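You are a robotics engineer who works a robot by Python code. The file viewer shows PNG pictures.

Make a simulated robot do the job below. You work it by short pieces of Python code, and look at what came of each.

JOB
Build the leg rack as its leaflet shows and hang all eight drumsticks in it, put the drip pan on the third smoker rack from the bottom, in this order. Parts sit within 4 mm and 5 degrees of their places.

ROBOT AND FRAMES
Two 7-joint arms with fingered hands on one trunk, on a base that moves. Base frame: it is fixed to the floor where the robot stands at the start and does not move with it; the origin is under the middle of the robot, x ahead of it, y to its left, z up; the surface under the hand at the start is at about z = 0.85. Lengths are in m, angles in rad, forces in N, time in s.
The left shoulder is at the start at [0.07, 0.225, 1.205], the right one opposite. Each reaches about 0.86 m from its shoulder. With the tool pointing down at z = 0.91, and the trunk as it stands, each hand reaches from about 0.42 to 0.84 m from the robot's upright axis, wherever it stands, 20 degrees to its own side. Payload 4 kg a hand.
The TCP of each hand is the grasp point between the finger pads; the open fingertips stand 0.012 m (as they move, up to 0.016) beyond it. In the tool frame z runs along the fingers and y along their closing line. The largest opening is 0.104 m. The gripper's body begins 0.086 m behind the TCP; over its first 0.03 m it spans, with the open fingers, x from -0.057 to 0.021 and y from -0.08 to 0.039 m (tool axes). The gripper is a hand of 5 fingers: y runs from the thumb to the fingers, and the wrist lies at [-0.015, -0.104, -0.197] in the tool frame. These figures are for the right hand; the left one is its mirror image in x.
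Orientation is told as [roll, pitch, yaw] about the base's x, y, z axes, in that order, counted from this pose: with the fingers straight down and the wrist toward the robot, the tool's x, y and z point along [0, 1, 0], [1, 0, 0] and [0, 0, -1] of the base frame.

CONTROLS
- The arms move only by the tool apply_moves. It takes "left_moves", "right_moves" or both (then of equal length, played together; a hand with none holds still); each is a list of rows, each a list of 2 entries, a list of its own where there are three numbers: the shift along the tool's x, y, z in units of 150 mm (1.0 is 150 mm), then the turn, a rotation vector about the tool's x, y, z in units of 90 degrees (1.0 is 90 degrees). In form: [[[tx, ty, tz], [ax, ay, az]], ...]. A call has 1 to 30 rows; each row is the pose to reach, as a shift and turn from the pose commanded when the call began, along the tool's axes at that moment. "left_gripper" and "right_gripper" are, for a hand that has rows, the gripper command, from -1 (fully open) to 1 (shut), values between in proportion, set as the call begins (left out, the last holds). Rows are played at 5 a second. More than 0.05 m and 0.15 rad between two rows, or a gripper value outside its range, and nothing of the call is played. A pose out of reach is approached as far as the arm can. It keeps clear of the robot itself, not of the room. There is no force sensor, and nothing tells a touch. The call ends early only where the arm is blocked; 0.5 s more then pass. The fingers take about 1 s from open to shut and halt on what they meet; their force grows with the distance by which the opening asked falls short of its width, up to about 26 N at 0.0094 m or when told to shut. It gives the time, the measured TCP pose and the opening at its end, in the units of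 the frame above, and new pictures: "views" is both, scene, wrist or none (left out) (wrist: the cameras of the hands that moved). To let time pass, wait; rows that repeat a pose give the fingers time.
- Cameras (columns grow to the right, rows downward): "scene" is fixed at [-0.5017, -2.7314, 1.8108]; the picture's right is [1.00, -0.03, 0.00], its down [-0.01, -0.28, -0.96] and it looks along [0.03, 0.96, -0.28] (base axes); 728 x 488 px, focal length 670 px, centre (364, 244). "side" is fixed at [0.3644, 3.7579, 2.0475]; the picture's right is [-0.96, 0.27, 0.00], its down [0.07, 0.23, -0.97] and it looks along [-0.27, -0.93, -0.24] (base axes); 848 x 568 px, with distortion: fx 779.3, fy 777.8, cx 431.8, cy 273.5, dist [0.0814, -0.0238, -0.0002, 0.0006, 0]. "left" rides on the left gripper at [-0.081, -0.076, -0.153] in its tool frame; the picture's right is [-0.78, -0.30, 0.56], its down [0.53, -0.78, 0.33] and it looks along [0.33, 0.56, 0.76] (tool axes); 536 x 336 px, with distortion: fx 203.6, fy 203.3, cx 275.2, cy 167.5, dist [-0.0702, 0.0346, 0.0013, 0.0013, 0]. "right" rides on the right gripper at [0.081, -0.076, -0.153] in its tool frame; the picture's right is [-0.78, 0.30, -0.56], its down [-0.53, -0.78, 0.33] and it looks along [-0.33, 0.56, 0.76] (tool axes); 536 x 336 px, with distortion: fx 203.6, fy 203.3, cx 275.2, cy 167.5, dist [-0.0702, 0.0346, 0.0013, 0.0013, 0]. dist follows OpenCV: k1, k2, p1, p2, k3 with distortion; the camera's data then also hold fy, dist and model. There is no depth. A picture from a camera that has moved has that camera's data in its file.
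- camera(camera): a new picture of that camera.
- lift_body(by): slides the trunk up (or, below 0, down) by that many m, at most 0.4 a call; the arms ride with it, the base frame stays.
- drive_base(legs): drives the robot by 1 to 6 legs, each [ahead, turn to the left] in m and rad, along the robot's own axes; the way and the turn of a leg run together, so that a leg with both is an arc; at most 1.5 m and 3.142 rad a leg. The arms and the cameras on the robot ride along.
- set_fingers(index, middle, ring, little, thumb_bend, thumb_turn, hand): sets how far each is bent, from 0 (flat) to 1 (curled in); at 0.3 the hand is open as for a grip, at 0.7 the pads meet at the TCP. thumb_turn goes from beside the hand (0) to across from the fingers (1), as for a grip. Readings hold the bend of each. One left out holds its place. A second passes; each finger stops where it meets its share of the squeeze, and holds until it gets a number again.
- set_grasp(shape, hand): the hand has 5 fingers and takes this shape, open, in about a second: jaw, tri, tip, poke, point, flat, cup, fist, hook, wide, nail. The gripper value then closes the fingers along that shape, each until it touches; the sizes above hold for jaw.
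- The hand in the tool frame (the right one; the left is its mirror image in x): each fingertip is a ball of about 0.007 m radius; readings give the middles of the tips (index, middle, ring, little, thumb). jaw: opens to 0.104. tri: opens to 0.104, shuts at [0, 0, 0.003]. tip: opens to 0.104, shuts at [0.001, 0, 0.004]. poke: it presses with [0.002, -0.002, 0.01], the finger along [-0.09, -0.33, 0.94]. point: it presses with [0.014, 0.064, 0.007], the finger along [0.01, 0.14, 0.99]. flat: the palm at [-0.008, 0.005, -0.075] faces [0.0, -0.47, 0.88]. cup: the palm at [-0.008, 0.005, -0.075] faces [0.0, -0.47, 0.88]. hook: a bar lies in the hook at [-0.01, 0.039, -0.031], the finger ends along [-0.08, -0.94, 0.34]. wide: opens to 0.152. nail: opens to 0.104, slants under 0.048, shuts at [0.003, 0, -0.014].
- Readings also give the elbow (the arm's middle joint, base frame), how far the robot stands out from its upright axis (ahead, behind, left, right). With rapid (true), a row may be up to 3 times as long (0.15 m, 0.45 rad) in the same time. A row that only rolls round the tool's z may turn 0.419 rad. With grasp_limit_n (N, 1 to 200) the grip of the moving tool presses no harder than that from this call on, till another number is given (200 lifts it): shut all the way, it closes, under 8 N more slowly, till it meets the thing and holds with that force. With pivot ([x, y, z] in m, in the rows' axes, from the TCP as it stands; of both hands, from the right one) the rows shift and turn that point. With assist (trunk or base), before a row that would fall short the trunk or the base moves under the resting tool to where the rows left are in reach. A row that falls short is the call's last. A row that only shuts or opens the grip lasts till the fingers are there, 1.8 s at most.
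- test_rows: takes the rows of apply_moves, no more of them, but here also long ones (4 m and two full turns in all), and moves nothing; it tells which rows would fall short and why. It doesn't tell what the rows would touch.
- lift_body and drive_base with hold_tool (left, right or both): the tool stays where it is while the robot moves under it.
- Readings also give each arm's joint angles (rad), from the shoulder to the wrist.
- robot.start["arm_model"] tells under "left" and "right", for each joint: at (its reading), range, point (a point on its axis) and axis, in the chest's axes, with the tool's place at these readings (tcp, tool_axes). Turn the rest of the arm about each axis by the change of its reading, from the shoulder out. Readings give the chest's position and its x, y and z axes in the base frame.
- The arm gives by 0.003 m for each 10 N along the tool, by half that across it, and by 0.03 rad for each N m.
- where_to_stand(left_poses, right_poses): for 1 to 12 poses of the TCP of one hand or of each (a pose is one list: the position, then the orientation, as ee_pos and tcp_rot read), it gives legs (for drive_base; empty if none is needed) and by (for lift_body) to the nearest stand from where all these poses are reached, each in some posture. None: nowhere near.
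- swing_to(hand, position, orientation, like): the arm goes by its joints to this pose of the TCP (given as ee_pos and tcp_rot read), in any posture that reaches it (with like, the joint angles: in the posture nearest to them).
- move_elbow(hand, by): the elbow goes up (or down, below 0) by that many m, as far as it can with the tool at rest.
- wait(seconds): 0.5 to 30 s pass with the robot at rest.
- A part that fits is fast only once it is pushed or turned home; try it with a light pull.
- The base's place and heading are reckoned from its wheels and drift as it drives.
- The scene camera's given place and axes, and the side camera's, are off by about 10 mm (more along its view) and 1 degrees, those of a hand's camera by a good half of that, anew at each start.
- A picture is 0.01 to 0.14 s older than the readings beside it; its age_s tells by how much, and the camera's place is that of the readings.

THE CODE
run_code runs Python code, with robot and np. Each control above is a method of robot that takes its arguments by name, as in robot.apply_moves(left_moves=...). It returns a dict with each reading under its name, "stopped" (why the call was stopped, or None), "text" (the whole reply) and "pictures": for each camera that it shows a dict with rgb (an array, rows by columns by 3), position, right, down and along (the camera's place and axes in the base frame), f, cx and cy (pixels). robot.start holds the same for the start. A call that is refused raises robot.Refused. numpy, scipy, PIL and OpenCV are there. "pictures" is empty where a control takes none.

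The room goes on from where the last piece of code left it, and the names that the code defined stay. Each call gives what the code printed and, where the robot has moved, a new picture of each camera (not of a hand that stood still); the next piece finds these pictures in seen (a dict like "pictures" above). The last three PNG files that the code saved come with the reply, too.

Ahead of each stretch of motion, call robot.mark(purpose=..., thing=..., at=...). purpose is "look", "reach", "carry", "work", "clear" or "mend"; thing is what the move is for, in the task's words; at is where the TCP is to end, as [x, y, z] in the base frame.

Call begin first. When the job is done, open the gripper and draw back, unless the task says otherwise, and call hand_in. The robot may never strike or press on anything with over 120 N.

Request:
begin()

```text
The code runs in /workdir/runs/start0.
time_s: 0.0
left_ee_pos: [0.4571, 0.4176, 1.1152]
left_tcp_rot: [-0.001, 0.0, 0.001]
left_gripper_width: 0.1036
left_shape: jaw
left_bend: [0.3, 0.3, 0.3, 0.3, 0.3, 0.97]
left_fingertips: [[-0.0059, 0.0582, 0.003], [0.01, 0.0587, 0.0037], [0.0274, 0.0603, 0.0005], [0.0428, 0.0576, -0.0186], [-0.0004, -0.059, 0.0018]]
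left_joint angles: [0.48, 1.157, 0.173, 2.056, 1.203, -1.749, 0.38]
left_elbow: [0.1498, 0.5299, 1.0994]
right_ee_pos: [0.4339, -0.0731, 1.1275]
right_tcp_rot: [0.001, 0.0, 0.0]
right_gripper_width: 0.1036
right_shape: jaw
right_bend: [0.3, 0.3, 0.3, 0.3, 0.3, 0.97]
right_fingertips: [[0.0061, 0.0573, 0.0028], [-0.0109, 0.0586, 0.004], [-0.028, 0.0594, 0.0004], [-0.0424, 0.0568, -0.019], [-0.0003, -0.0593, 0.002]]
right_joint angles: [1.513, 0.503, -1.063, 2.231, 1.127, -2.011, 1.47]
right_elbow: [0.3667, -0.3697, 1.1994]
trunk travel left (down, up): [-0.7, 0.24]
robot x, y, heading: [0.0007, 0.0022, 0.002]
stands out: [0.532, 0.27, 0.605, 0.442]
chest position: [-0.0003, -0.001, 1.2044]
chest axes: [[1.0, 0.0, -0.0002], [0.0, 1.0, -0.0001], [0.0002, 0.0001, 1.0]]
at 0 s; pictures: scene, right, left, side
```

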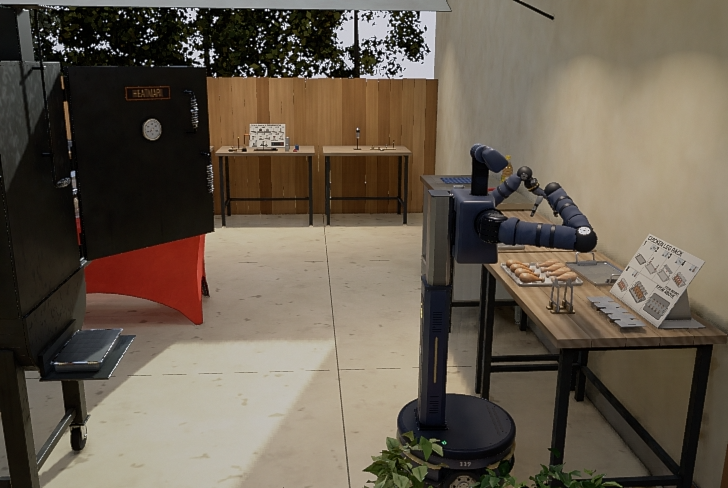

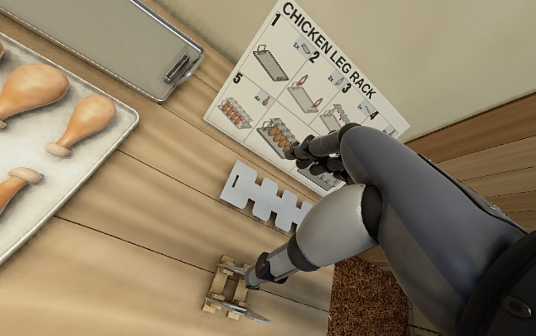

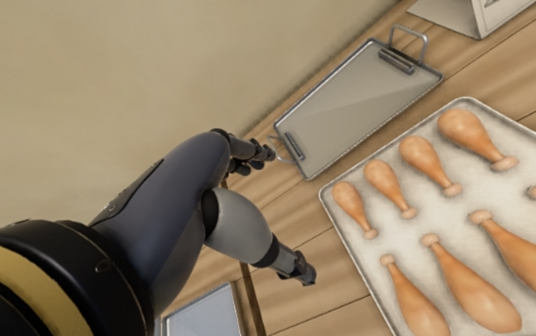

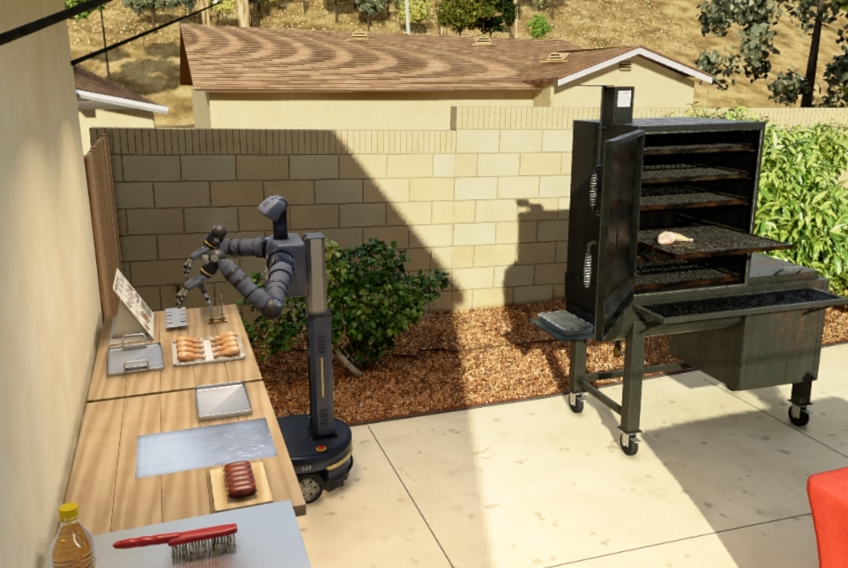

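```python
import numpy as np, cv2, os
from PIL import Image
print(robot.start.keys())
for k,v in robot.start['pictures'].items():
    print(k, {kk:(vv if kk!='rgb' else vv.shape) for kk,vv in v.items()})
print(robot.start['arm_model'])
def save(img,name,s=1,crop=None):
    im=Image.fromarray(img)
    if crop: im=im.crop(crop)
    if s!=1: im=im.resize((int(im.width*s),int(im.height*s)),Image.LANCZOS)
    im.save(name)
P=robot.start['pictures']
save(P['scene']['rgb'],'a.png',5,(480,200,728,360))
save(P['right']['rgb'],'b.png',4,(180,0,430,336))
save(P['side']['rgb'],'c.png',5,(80,250,300,440))
```

```text
dict_keys(['stopped', 'text', 'time_s', 'left_ee_pos', 'left_tcp_rot', 'left_gripper_width', 'left_shape', 'left_bend', 'left_fingertips', 'left_joint angles', 'left_elbow', 'right_ee_pos', 'right_tcp_rot', 'right_gripper_width', 'right_shape', 'right_bend', 'right_fingertips', 'right_joint angles', 'right_elbow', 'trunk travel left (down, up)', 'robot x, y, heading', 'stands out', 'chest position', 'chest axes', 'pictures', 'arm_model'])
scene {'position': array([-0.5017, -2.7314,  1.8108]), 'right': array([ 0.9995, -0.0304,  0.    ]), 'down': array([-0.0084, -0.2764, -0.961 ]), 'along': array([ 0.0292,  0.9606, -0.2765]), 'f': 670.4, 'cx': 364.0, 'cy': 244.0, 'age_s': 0.035, 'rgb': (488, 728, 3)}
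right {'position': array([0.3582, 0.0095, 1.28  ]), 'right': array([ 0.2946, -0.7762,  0.5574]), 'down': array([-0.7771, -0.5341, -0.333 ]), 'along': array([ 0.5562, -0.335 , -0.7605]), 'f': 203.6, 'cx': 275.2, 'cy': 167.5, 'fy': 203.3, 'dist': array([-0.0702,  0.0346,  0.0013,  0.0013,  0.    ]), 'model': 'radial', 'age_s': 0.027, 'rgb': (336, 536, 3)}
left {'position': array([0.3771, 0.336 , 1.2678]), 'right': array([-0.2942, -0.776 , -0.558 ]), 'down': array([-0.7771,  0.534 , -0.333 ]), 'along': array([ 0.5563,  0.3357, -0.7602]), 'f': 203.6, 'cx': 275.2, 'cy': 167.5, 'fy': 203.3, 'dist': array([-0.0702,  0.0346,  0.0013,  0.0013,  0.    ]), 'model': 'radial', 'age_s': 0.049, 'rgb': (336, 536, 3)}
side {'position': array([0.3644, 3.7579, 2.0475]), 'right': array([-0.9618,  0.2738,  0.    ]), 'down': array([ 0.0669,  0.2349, -0.9697]), 'along': array([-0.2655, -0.9326, -0.2443]), 'f': 779.3, 'cx': 431.8, 'cy': 273.5, 'fy': 777.8, 'dist': array([ 0.0814, -0.0238, -0.0002,  0.0006,  0.    ]), 'model': 'radial', 'age_s': 0.044, 'rgb': (568, 848, 3)}
{'left': {'at': [0.47962, 1.1575, 0.17191, 2.05565, 1.20253, -1.74882, 0.38101], 'range': [[-1.15192, 2.96706], [-0.40143, 2.56563], [-2.56563, 2.56563], [0.03491, 2.51327], [-2.86234, 2.86234], [-2.00713, 2.00713], [-3.00197, 3.00197]], 'point': [[0.0698, 0.1548, 0.0001], [0.0698, 0.2248, 0.0001], [0.0882, 0.3155, -0.0351], [0.147, 0.5284, -0.1055], [0.2195, 0.509, -0.0377], [0.3509, 0.4318, 0.108], [0.384, 0.4318, 0.0641]], 'axis': [[0.0, -1.0, -0.0001], [0.8871, -0.0001, 0.4616], [-0.1854, -0.9159, 0.3561], [0.5683, -0.3956, -0.7215], [-0.6229, 0.3661, -0.6914], [-0.2969, -0.9283, -0.224], [-0.6019, -0.0001, 0.7985]], 'slides': [False, False, False, False, False, False, False], 'tcp': [0.4553, 0.4168, -0.0892], 'tool_axes':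 [[0.0, 1.0, 0.0001], [1.0, 0.0, 0.0002], [0.0002, 0.0001, -1.0]]}, 'right': {'at': [1.51268, 0.50248, -1.0636, 2.23088, 1.12783, -2.0101, 1.46887], 'range': [[-1.15192, 2.96706], [-0.40143, 2.56563], [-2.56563, 2.56563], [0.03491, 2.51327], [-2.86234, 2.86234], [-2.00713, 2.00713], [-3.00197, 3.00197]], 'point': [[0.0698, -0.1552, 0.0001], [0.0698, -0.2252, 0.0], [0.1564, -0.2728, -0.005], [0.3675, -0.3687, -0.0075], [0.3687, -0.2776, 0.0365], [0.3303, -0.0878, 0.1198], [0.3634, -0.0878, 0.0759]], 'axis': [[0.0, -1.0, -0.0001], [-0.0579, 0.0001, -0.9983], [0.875, -0.4815, -0.0508], [-0.183, -0.4259, 0.8861], [-0.1824, 0.9004, 0.3951], [0.7944, -0.1019, 0.5988], [0.602, 0.0, -0.7985]], 'slides': [False, False, False, False, False, False, False], 'tcp': [0.4348, -0.0728, -0.0774], 'tool_axes': [[0.0, 1.0, 0.0001], [1.0, 0.0, 0.0002], [0.0002, 0.0001, -1.0]]}}
at 0 s; pictures: a.png, b.png, c.png
```

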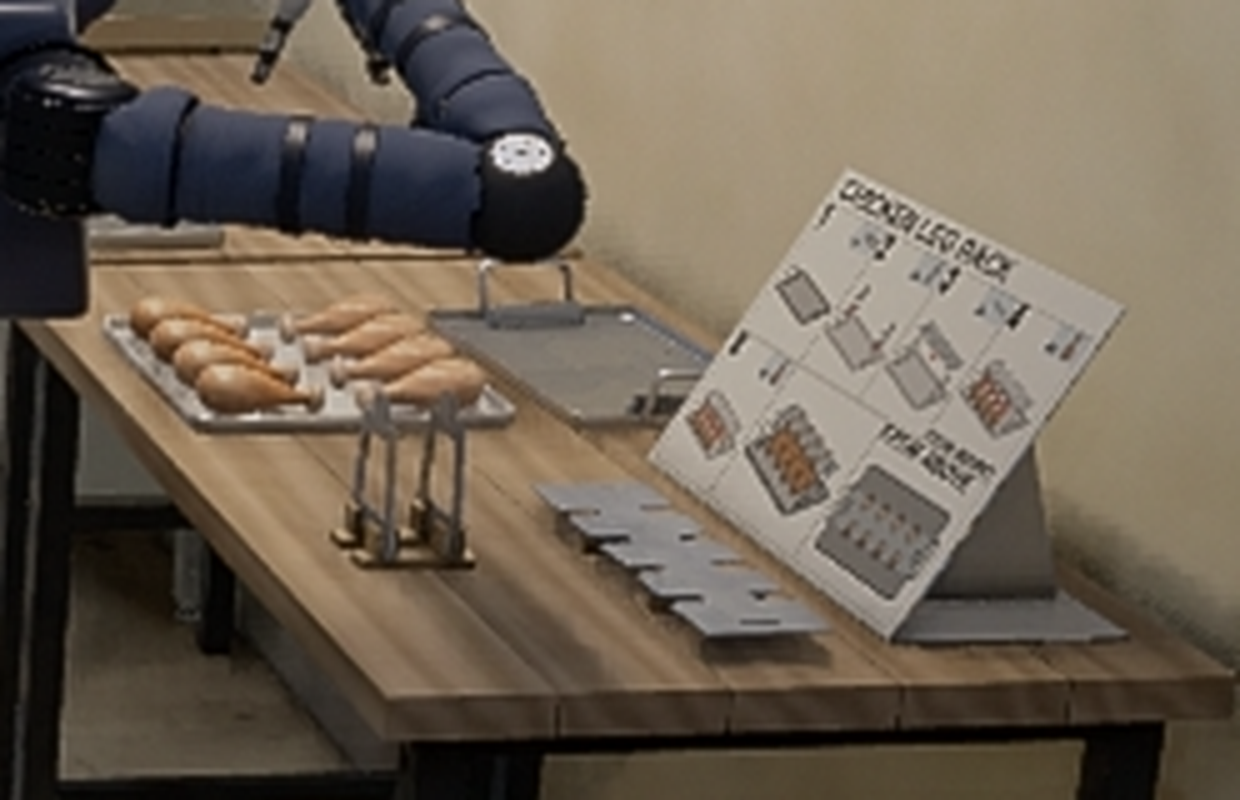

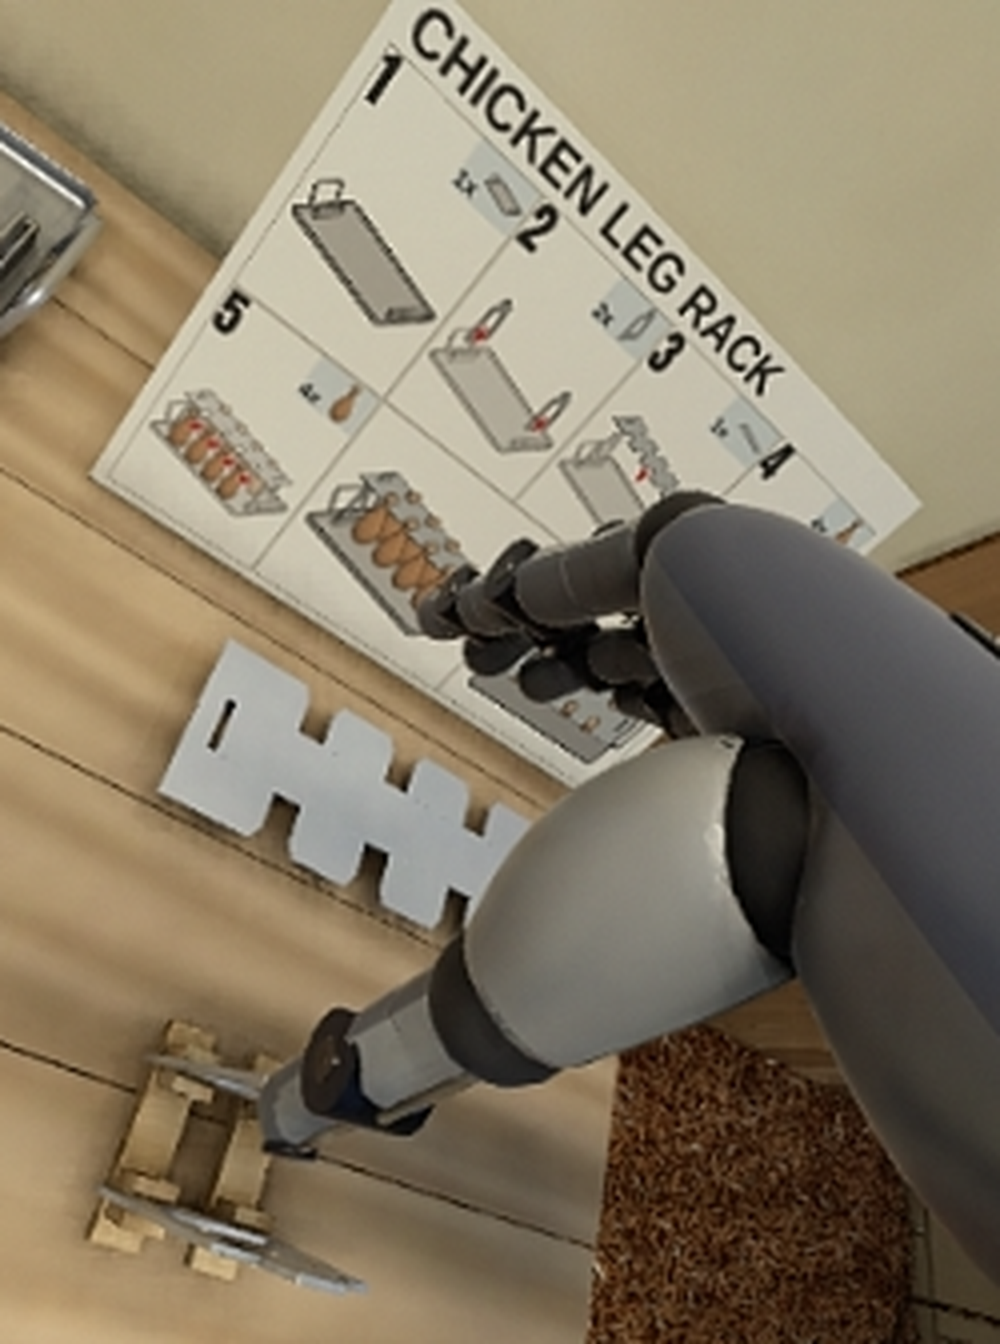

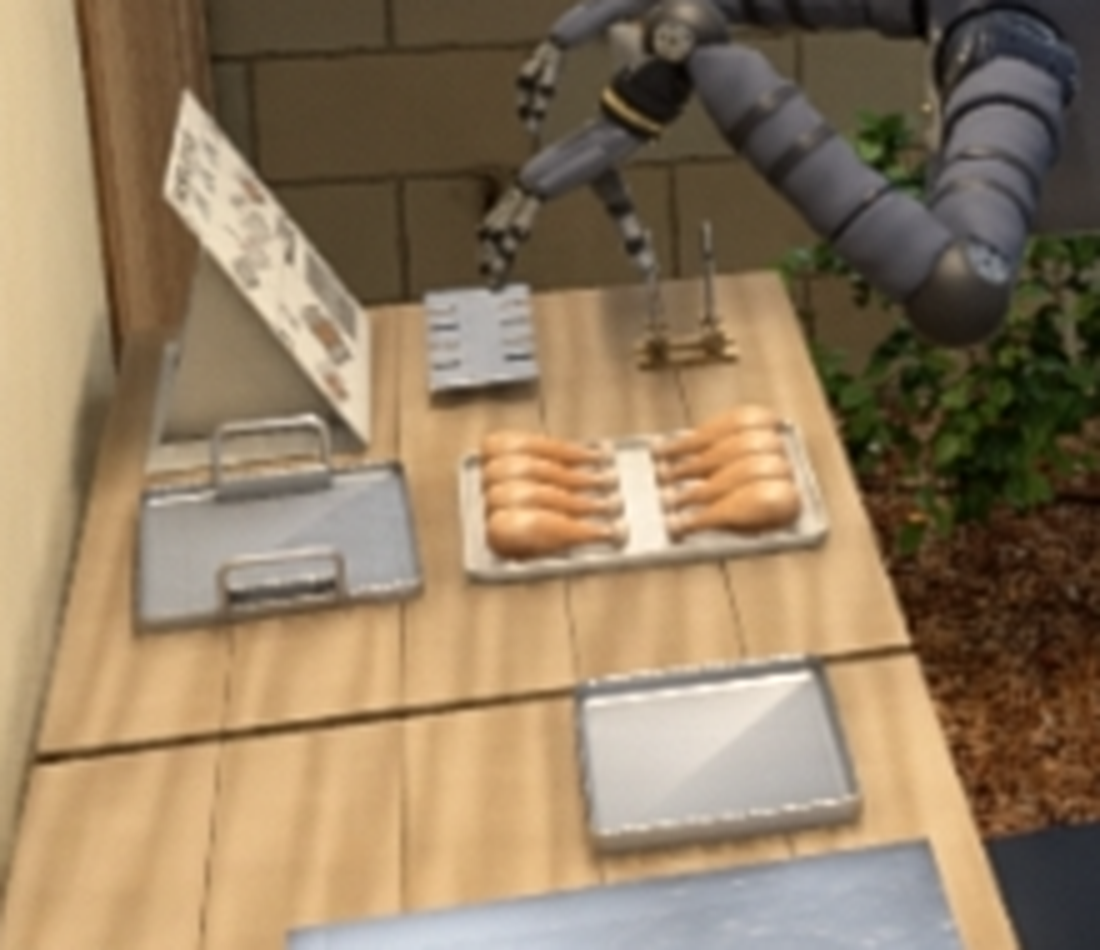

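```python
save(P['side']['rgb'],'a.png',4,(520,70,848,370))
save(P['left']['rgb'],'b.png',3,(130,0,536,336))
save(P['scene']['rgb'],'c.png',3,(0,0,300,488))
```

```text
at 0 s; pictures: a.png, b.png, c.png
```

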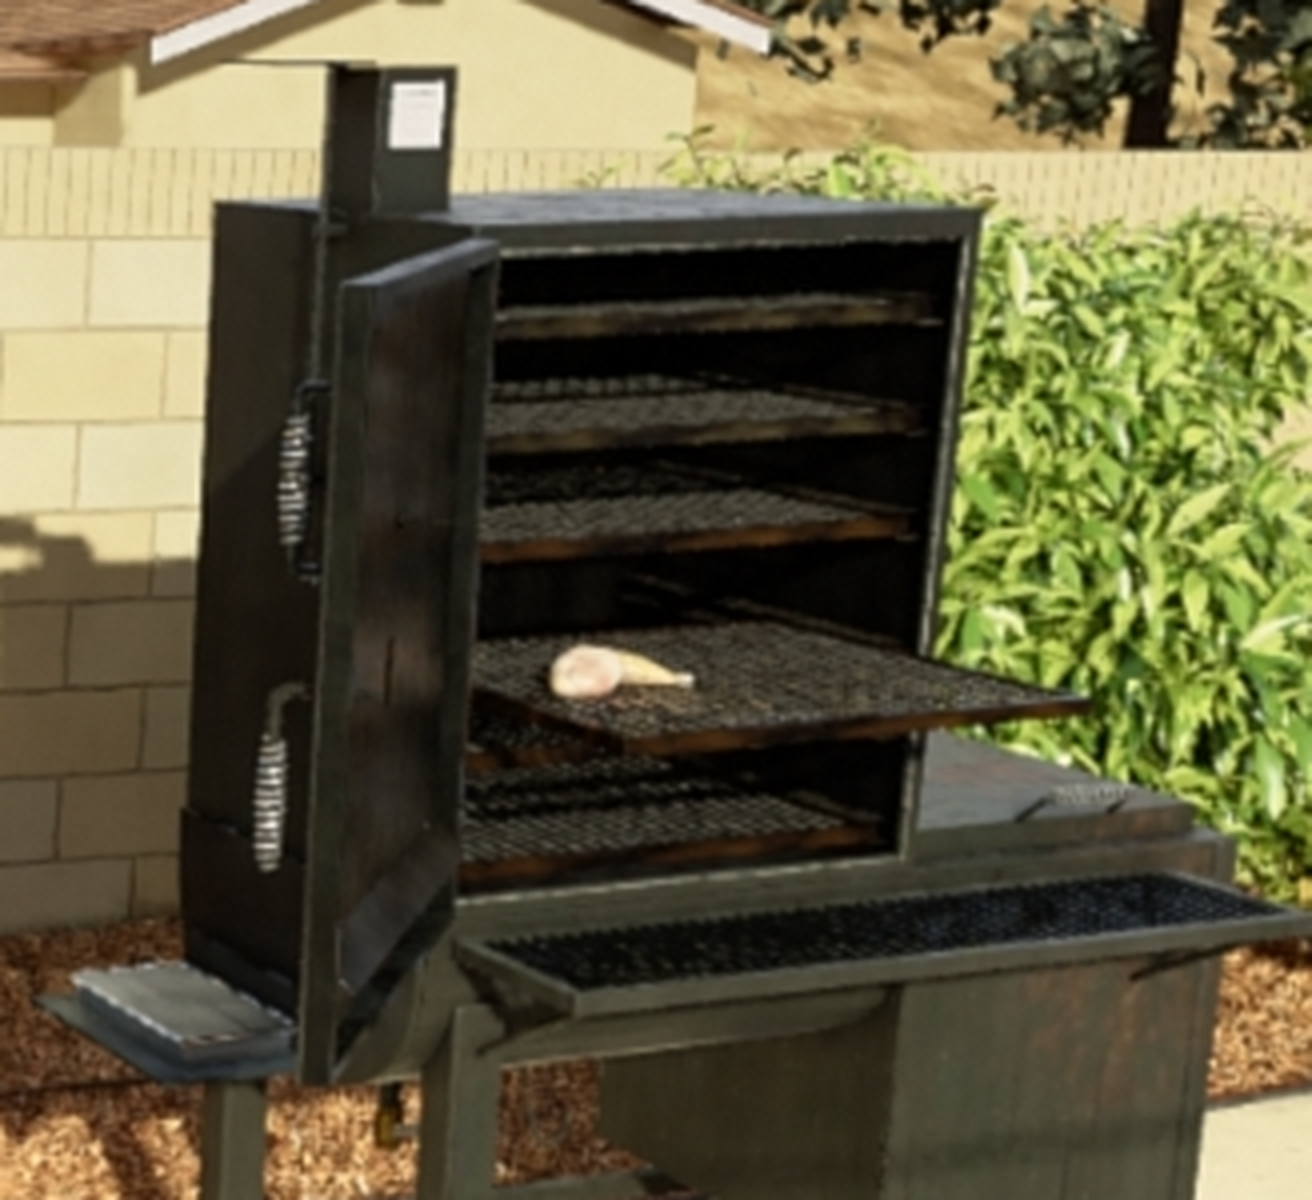

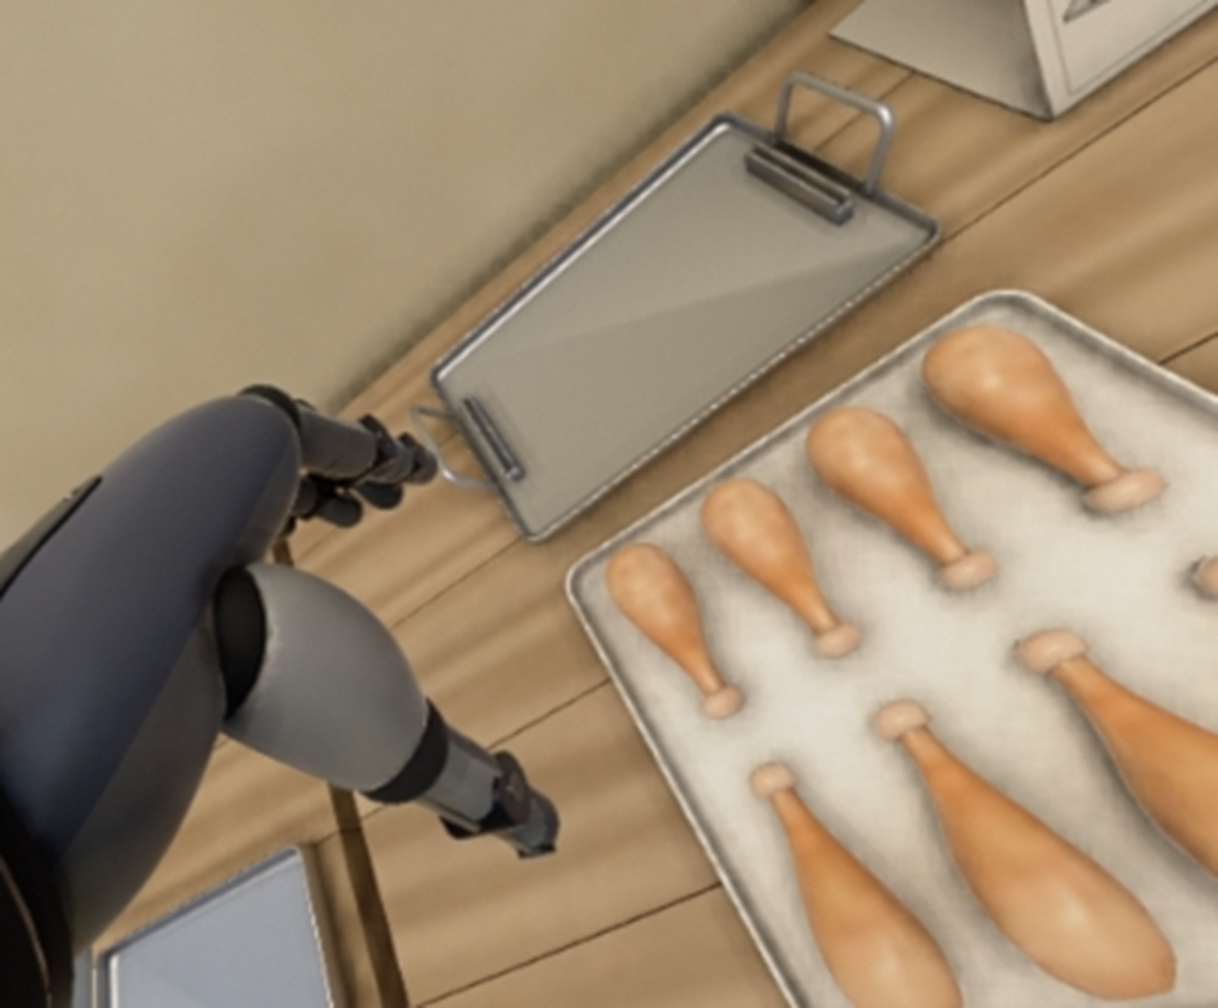

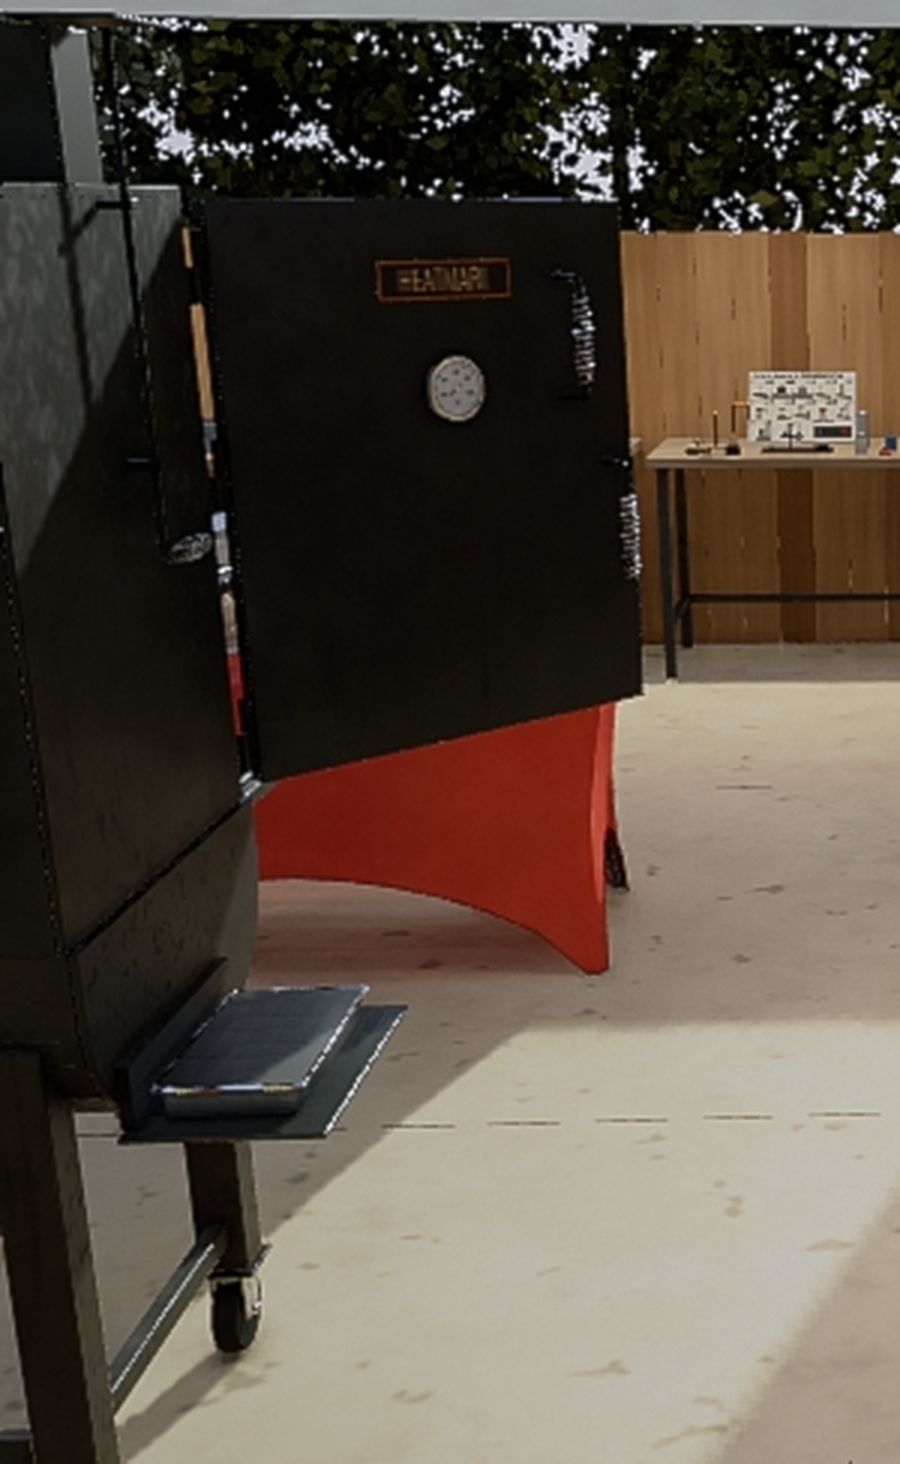

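```python
from scipy.spatial.transform import Rotation as Rot
from PIL import ImageDraw
def Kd(c):
    K=np.array([[c['f'],0,c['cx']],[0,c.get('fy',c['f']),c['cy']],[0,0,1.]])
    d=np.array(c.get('dist',np.zeros(5)),float)
    return K,d
def Rc(c):
    R=np.array([c['right'],c['down'],c['along']],float)
    u,s,vt=np.linalg.svd(R); return u@vt
def proj(c,X):
    X=np.asarray(X,float); sh=X.shape[:-1]
    p=(X.reshape(-1,3)-c['position'])@Rc(c).T
    K,d=Kd(c)
    x=p[:,0]/p[:,2]; y=p[:,1]/p[:,2]; r2=x*x+y*y
    rad=1+d[0]*r2+d[1]*r2**2+d[4]*r2**3
    xd=x*rad+2*d[2]*x*y+d[3]*(r2+2*x*x); yd=y*rad+d[2]*(r2+2*y*y)+2*d[3]*x*y
    uv=np.stack([K[0,0]*xd+K[0,2],K[1,1]*yd+K[1,2]],-1)
    uv[p[:,2]<=0.01]=-1e4
    return uv.reshape(sh+(2,))
def ray(c,uv):
    K,d=Kd(c)
    uv=np.asarray(uv,float).reshape(-1,1,2)
    n=cv2.undistortPointsIter(uv,K,d,None,None,(cv2.TERM_CRITERIA_COUNT|cv2.TERM_CRITERIA_EPS,100,1e-10)).reshape(-1,2)
    v=np.c_[n,np.ones(len(n))]@Rc(c)
    v/=np.linalg.norm(v,axis=1)[:,None]
    return v if len(v)>1 else v[0]
def onz(c,uv,z):
    v=np.atleast_2d(ray(c,uv)); t=(z-c['position'][2])/v[:,2]
    r=c['position']+v*t[:,None]
    return r if len(r)>1 else r[0]
def tri(obs):
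    A=np.zeros((3,3));b=np.zeros(3)
    for c,uv in obs:
        v=ray(c,uv);M=np.eye(3)-np.outer(v,v);A+=M;b+=M@c['position']
    X=np.linalg.solve(A,b)
    return X,[np.round(proj(c,X)-np.array(uv),1) for c,uv in obs]
def ortho(c,xr,yr,z,res=0.0007,name=None,grid=0.05):
    # up = +x, left = +y
    xs=np.arange(xr[1],xr[0],-res); ys=np.arange(yr[1],yr[0],-res)
    X,Y=np.meshgrid(xs,ys,indexing='ij')
    uv=proj(c,np.stack([X,Y,np.full_like(X,z)],-1)).astype(np.float32)
    im=cv2.remap(c['rgb'],uv[...,0]-0.5*OFF,uv[...,1]-0.5*OFF,cv2.INTER_CUBIC)
    I=Image.fromarray(im); D=ImageDraw.Draw(I,'RGBA')
    if grid:
        for x in np.arange(np.ceil(xr[0]/grid)*grid,xr[1],grid):
            r=(xr[1]-x)/res; D.line([(0,r),(I.width,r)],fill=(0,255,255,70)); D.text((2,r),'%.2f'%x,fill=(255,0,0,255))
        for y in np.arange(np.ceil(yr[0]/grid)*grid,yr[1],grid):
            r=(yr[1]-y)/res; D.line([(r,0),(r,I.height)],fill=(0,255,255,70)); D.text((r+2,2),'%.2f'%y,fill=(255,0,0,255))
    if name: I.save(name)
    return I
OFF=0
ortho(P['left'],(0.25,1.05),(-0.1,1.1),0.85,0.0009,'a.png')
ortho(P['right'],(0.25,1.05),(-0.6,0.5),0.85,0.0009,'b.png')
ortho(P['side'],(0.1,1.1),(-0.6,1.3),0.85,0.0014,'c.png',0.1)
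```

```text
at 0 s; pictures: a.png, b.png, c.png
```

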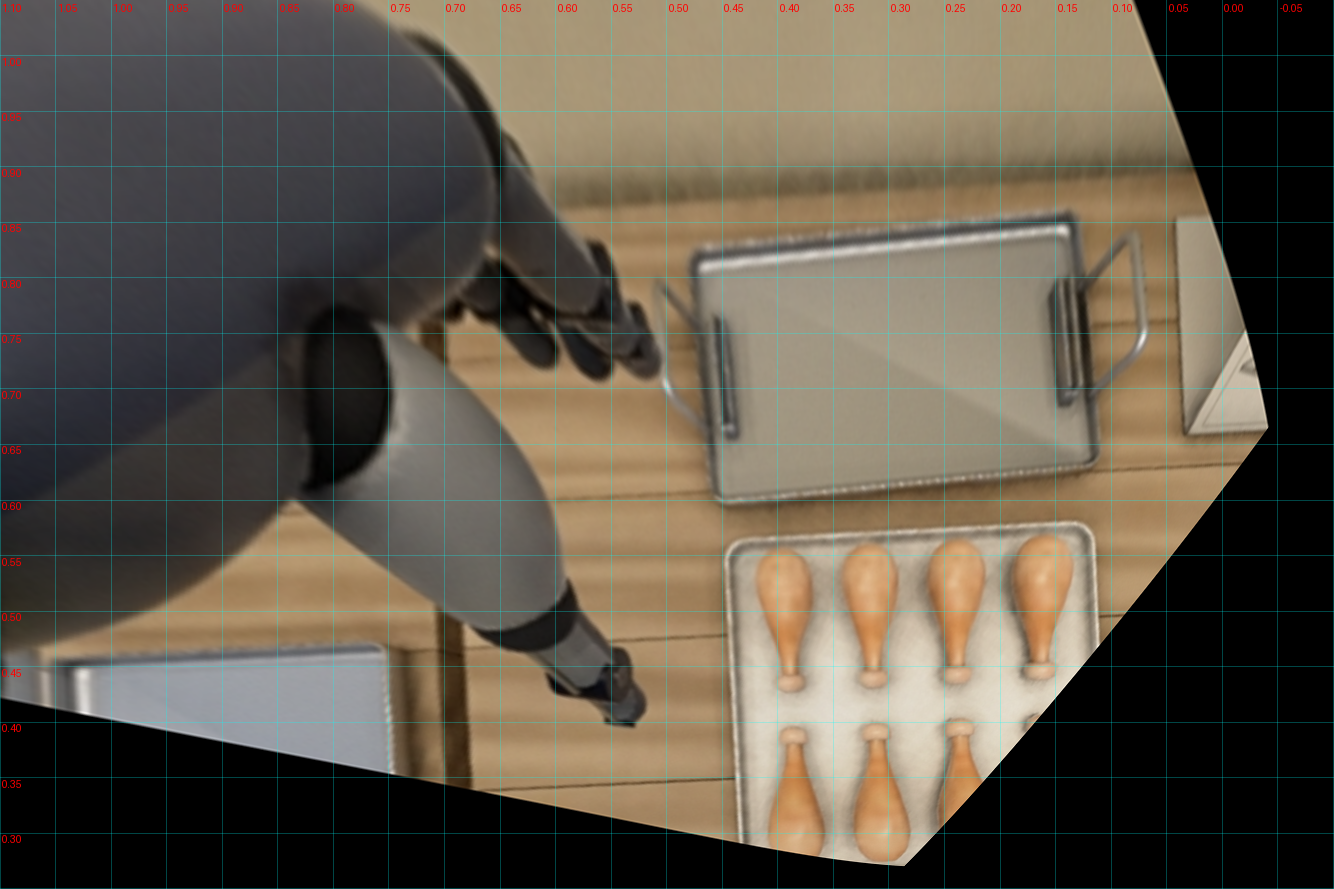

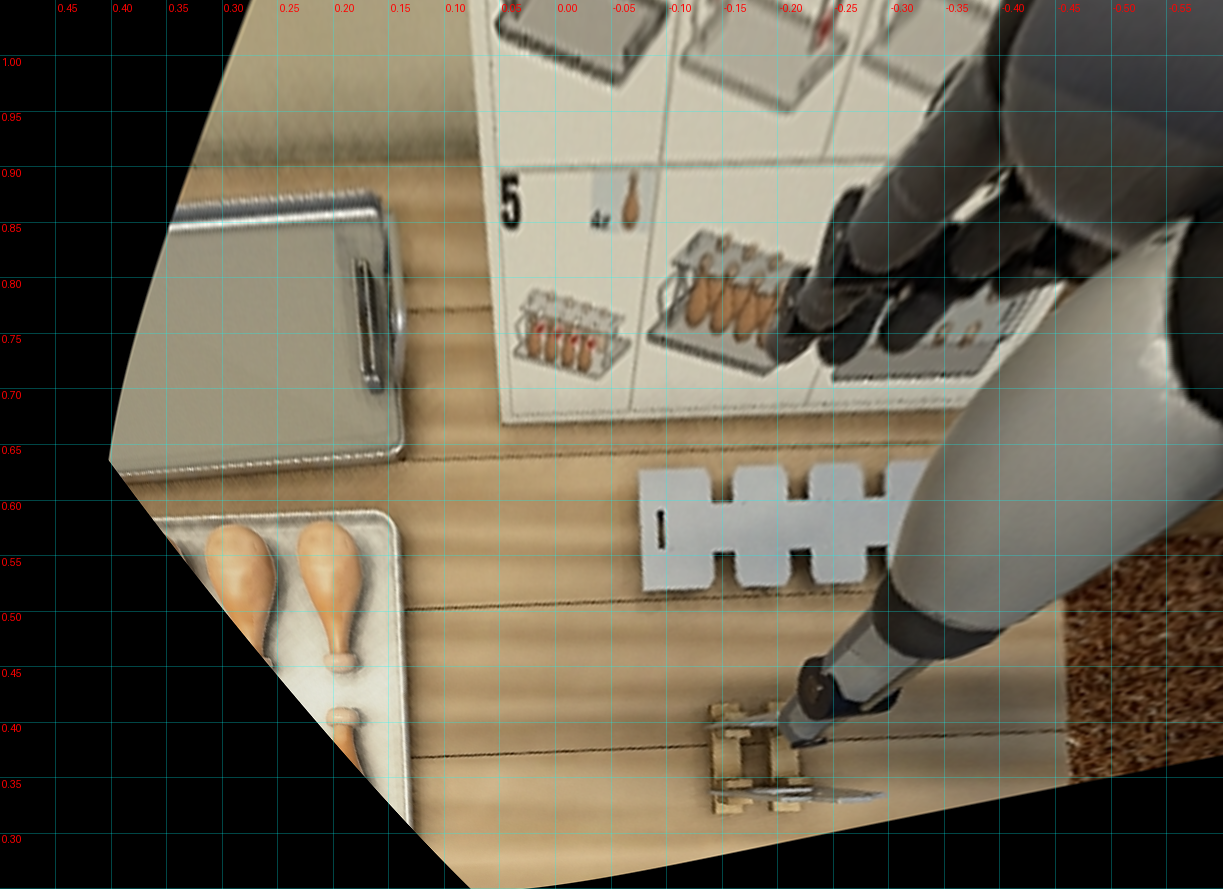

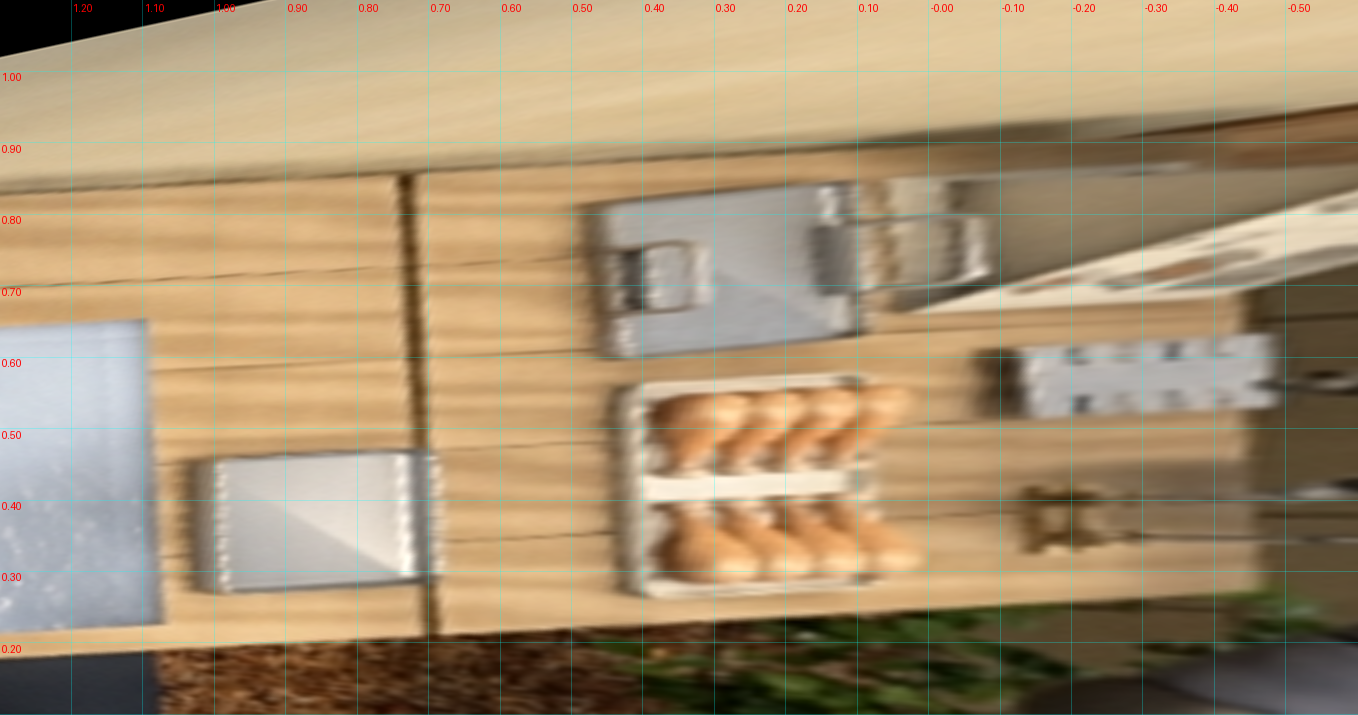

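```python
def avg_pic(cam,n=6):
    ims=[];
    for i in range(n):
        r=robot.camera(camera=cam); c=r['pictures'][cam]; ims.append(c['rgb'].astype(np.float32))
    c=dict(c); c['rgb']=np.clip(np.mean(ims,0),0,255).astype(np.uint8); return c
S0=avg_pic('scene'); R0=avg_pic('right'); L0=avg_pic('left'); D0=avg_pic('side')
print(np.abs(S0['rgb'].astype(int)-P['scene']['rgb']).mean())
def rect(c,corners,W=1400,H=1000,name=None):
    K,d=Kd(c)
    n=cv2.undistortPoints(np.array(corners,float).reshape(-1,1,2),K,d).reshape(-1,2)
    Hm=cv2.getPerspectiveTransform(np.float32([[0,0],[W,0],[W,H],[0,H]]),np.float32(n))
    u,v=np.meshgrid(np.arange(W),np.arange(H))
    p=np.stack([u,v,np.ones_like(u)],-1)@Hm.T; p=p/p[...,2:]
    uv=proj(c,p@Rc(c)+c['position']).astype(np.float32)
    im=cv2.remap(c['rgb'],uv[...,0],uv[...,1],cv2.INTER_LANCZOS4)
    if name: Image.fromarray(im).save(name)
    return im
rect(S0,[(480+848/5,200+167/5),(480+1127/5,200+307/5),(480+893/5,200+640/5),(480+648/5,200+460/5)],name='a.png')
rect(R0,[(180+420/4,-40/4),(180+920/4,508/4),(180+640/4,830/4),(180+90/4,475/4)],name='b.png')
save(S0['rgb'],'c.png',12,(535,265,655,340))
```

```text
0.6981183945835585
at 0 s; pictures: a.png, b.png, c.png
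```

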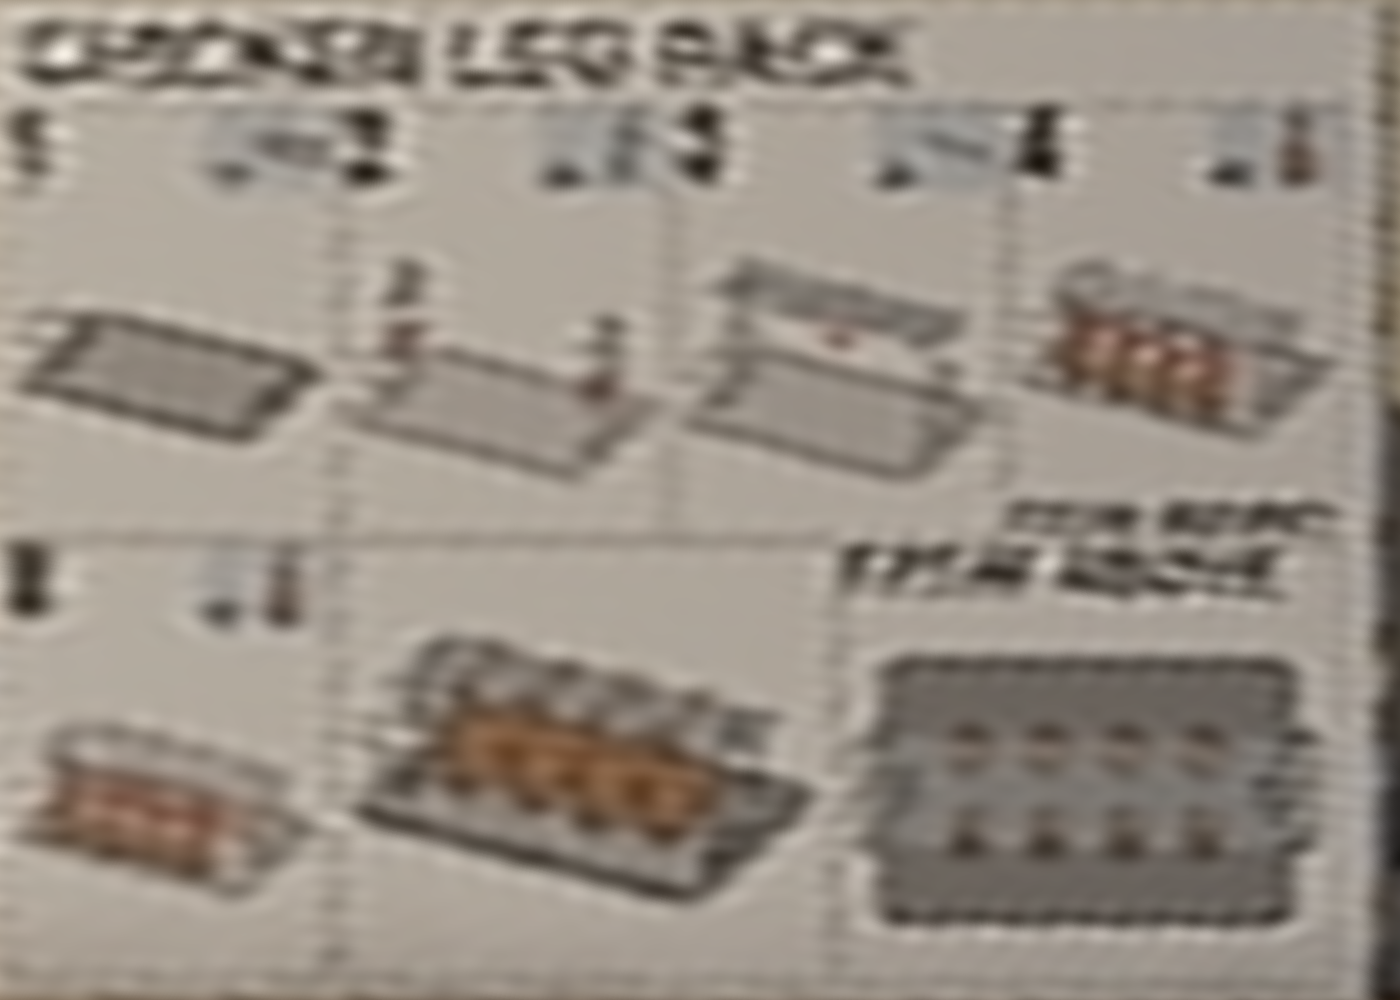

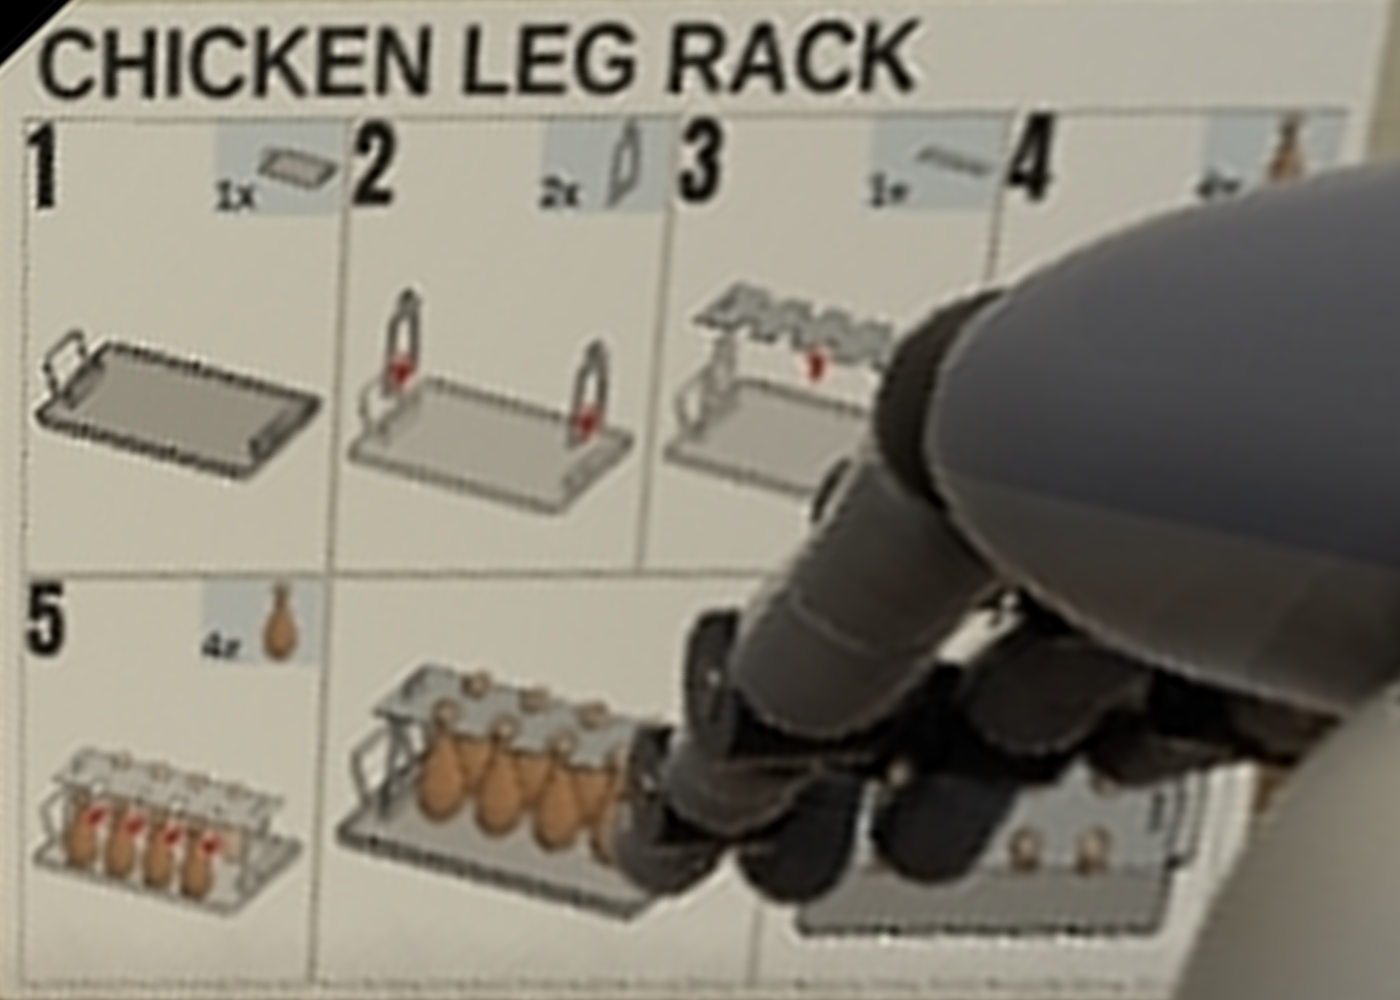

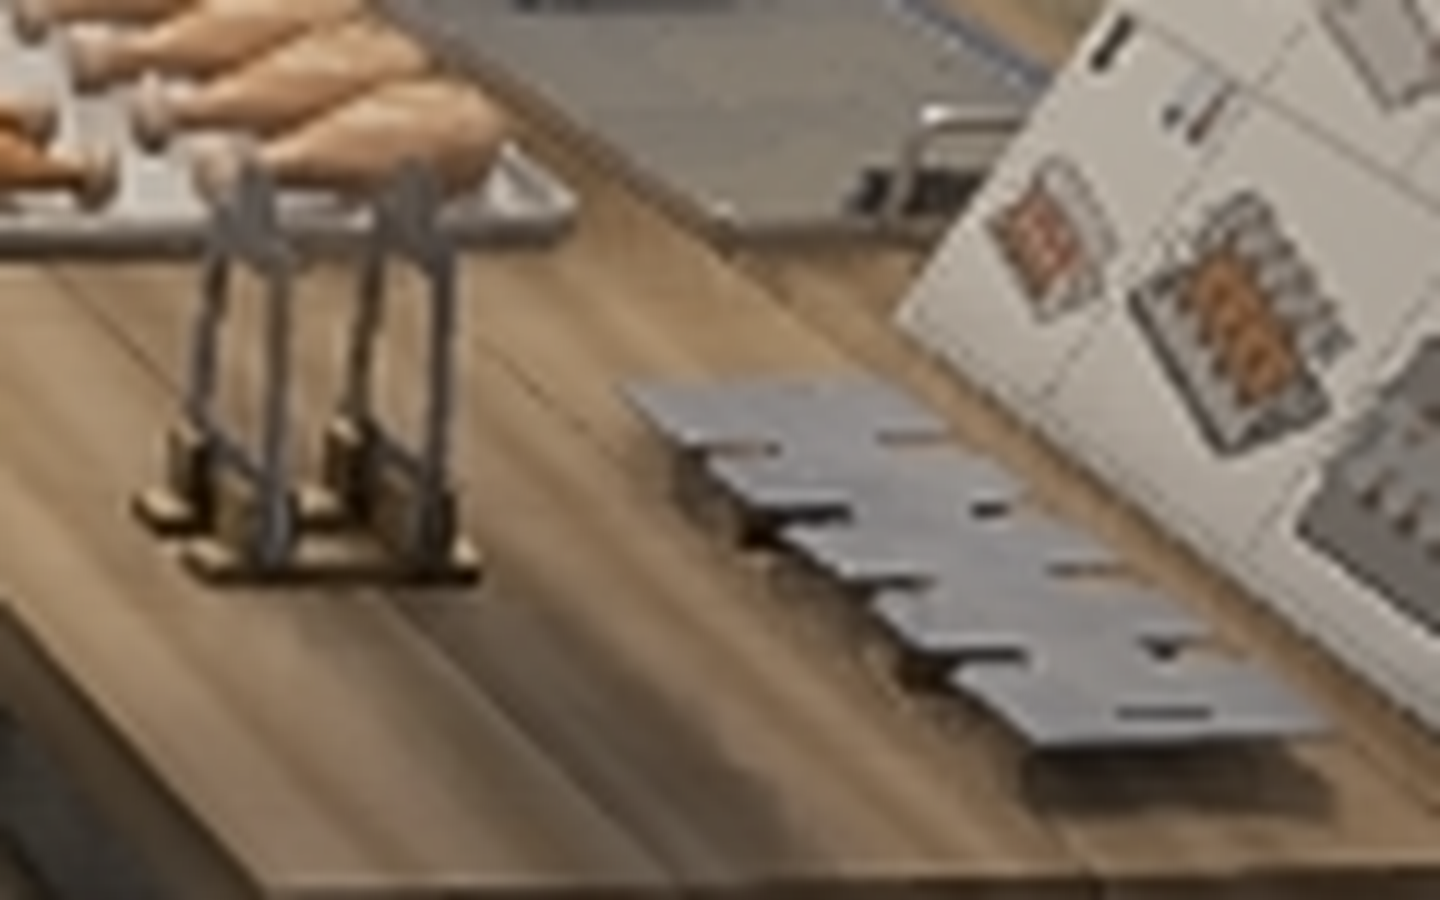

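```python
def zoom(c,box,s,name=None,pts=None,lines=None,tick=10,gamma=1.0):
    img=c['rgb'] if isinstance(c,dict) else c
    x0,y0,x1,y1=[int(v) for v in box]
    M=np.array([[s,0,(-x0+0.5)*s-0.5],[0,s,(-y0+0.5)*s-0.5]])
    im=cv2.warpAffine(img,M,(int((x1-x0)*s),int((y1-y0)*s)),flags=cv2.INTER_CUBIC)
    if gamma!=1: im=(255*(im/255.)**gamma).astype(np.uint8)
    I=Image.fromarray(im); D=ImageDraw.Draw(I,'RGBA')
    f=lambda p:((p[0]-x0+0.5)*s-0.5,(p[1]-y0+0.5)*s-0.5)
    if tick:
        for x in range((x0//tick+1)*tick,x1,tick):
            u=f((x,0))[0]; D.line([(u,0),(u,I.height)],fill=(0,255,255,45)); D.text((u+2,1),str(x),fill=(255,255,0,255))
        for y in range((y0//tick+1)*tick,y1,tick):
            v=f((0,y))[1]; D.line([(0,v),(I.width,v)],fill=(0,255,255,45)); D.text((1,v+1),str(y),fill=(255,255,0,255))
    if pts is not None:
        for i,p in enumerate(np.atleast_2d(pts)):
            u,v=f(p); D.ellipse([u-3,v-3,u+3,v+3],outline=(255,0,0,255)); D.text((u+4,v),str(i),fill=(255,0,0,255))
    if lines is not None:
        for l in lines:
            D.line([f(p) for p in l],fill=(255,0,0,200),width=1)
    if name: I.save(name)
    return I
zoom(S0,(380,130,728,488),3.2,'a.png',tick=20,gamma=0.6)
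zoom(R0,(195,150,325,330),7,'b.png')
zoom(L0,(255,10,455,200),6,'c.png')
```

```text
at 0 s; pictures: a.png, b.png, c.png
```

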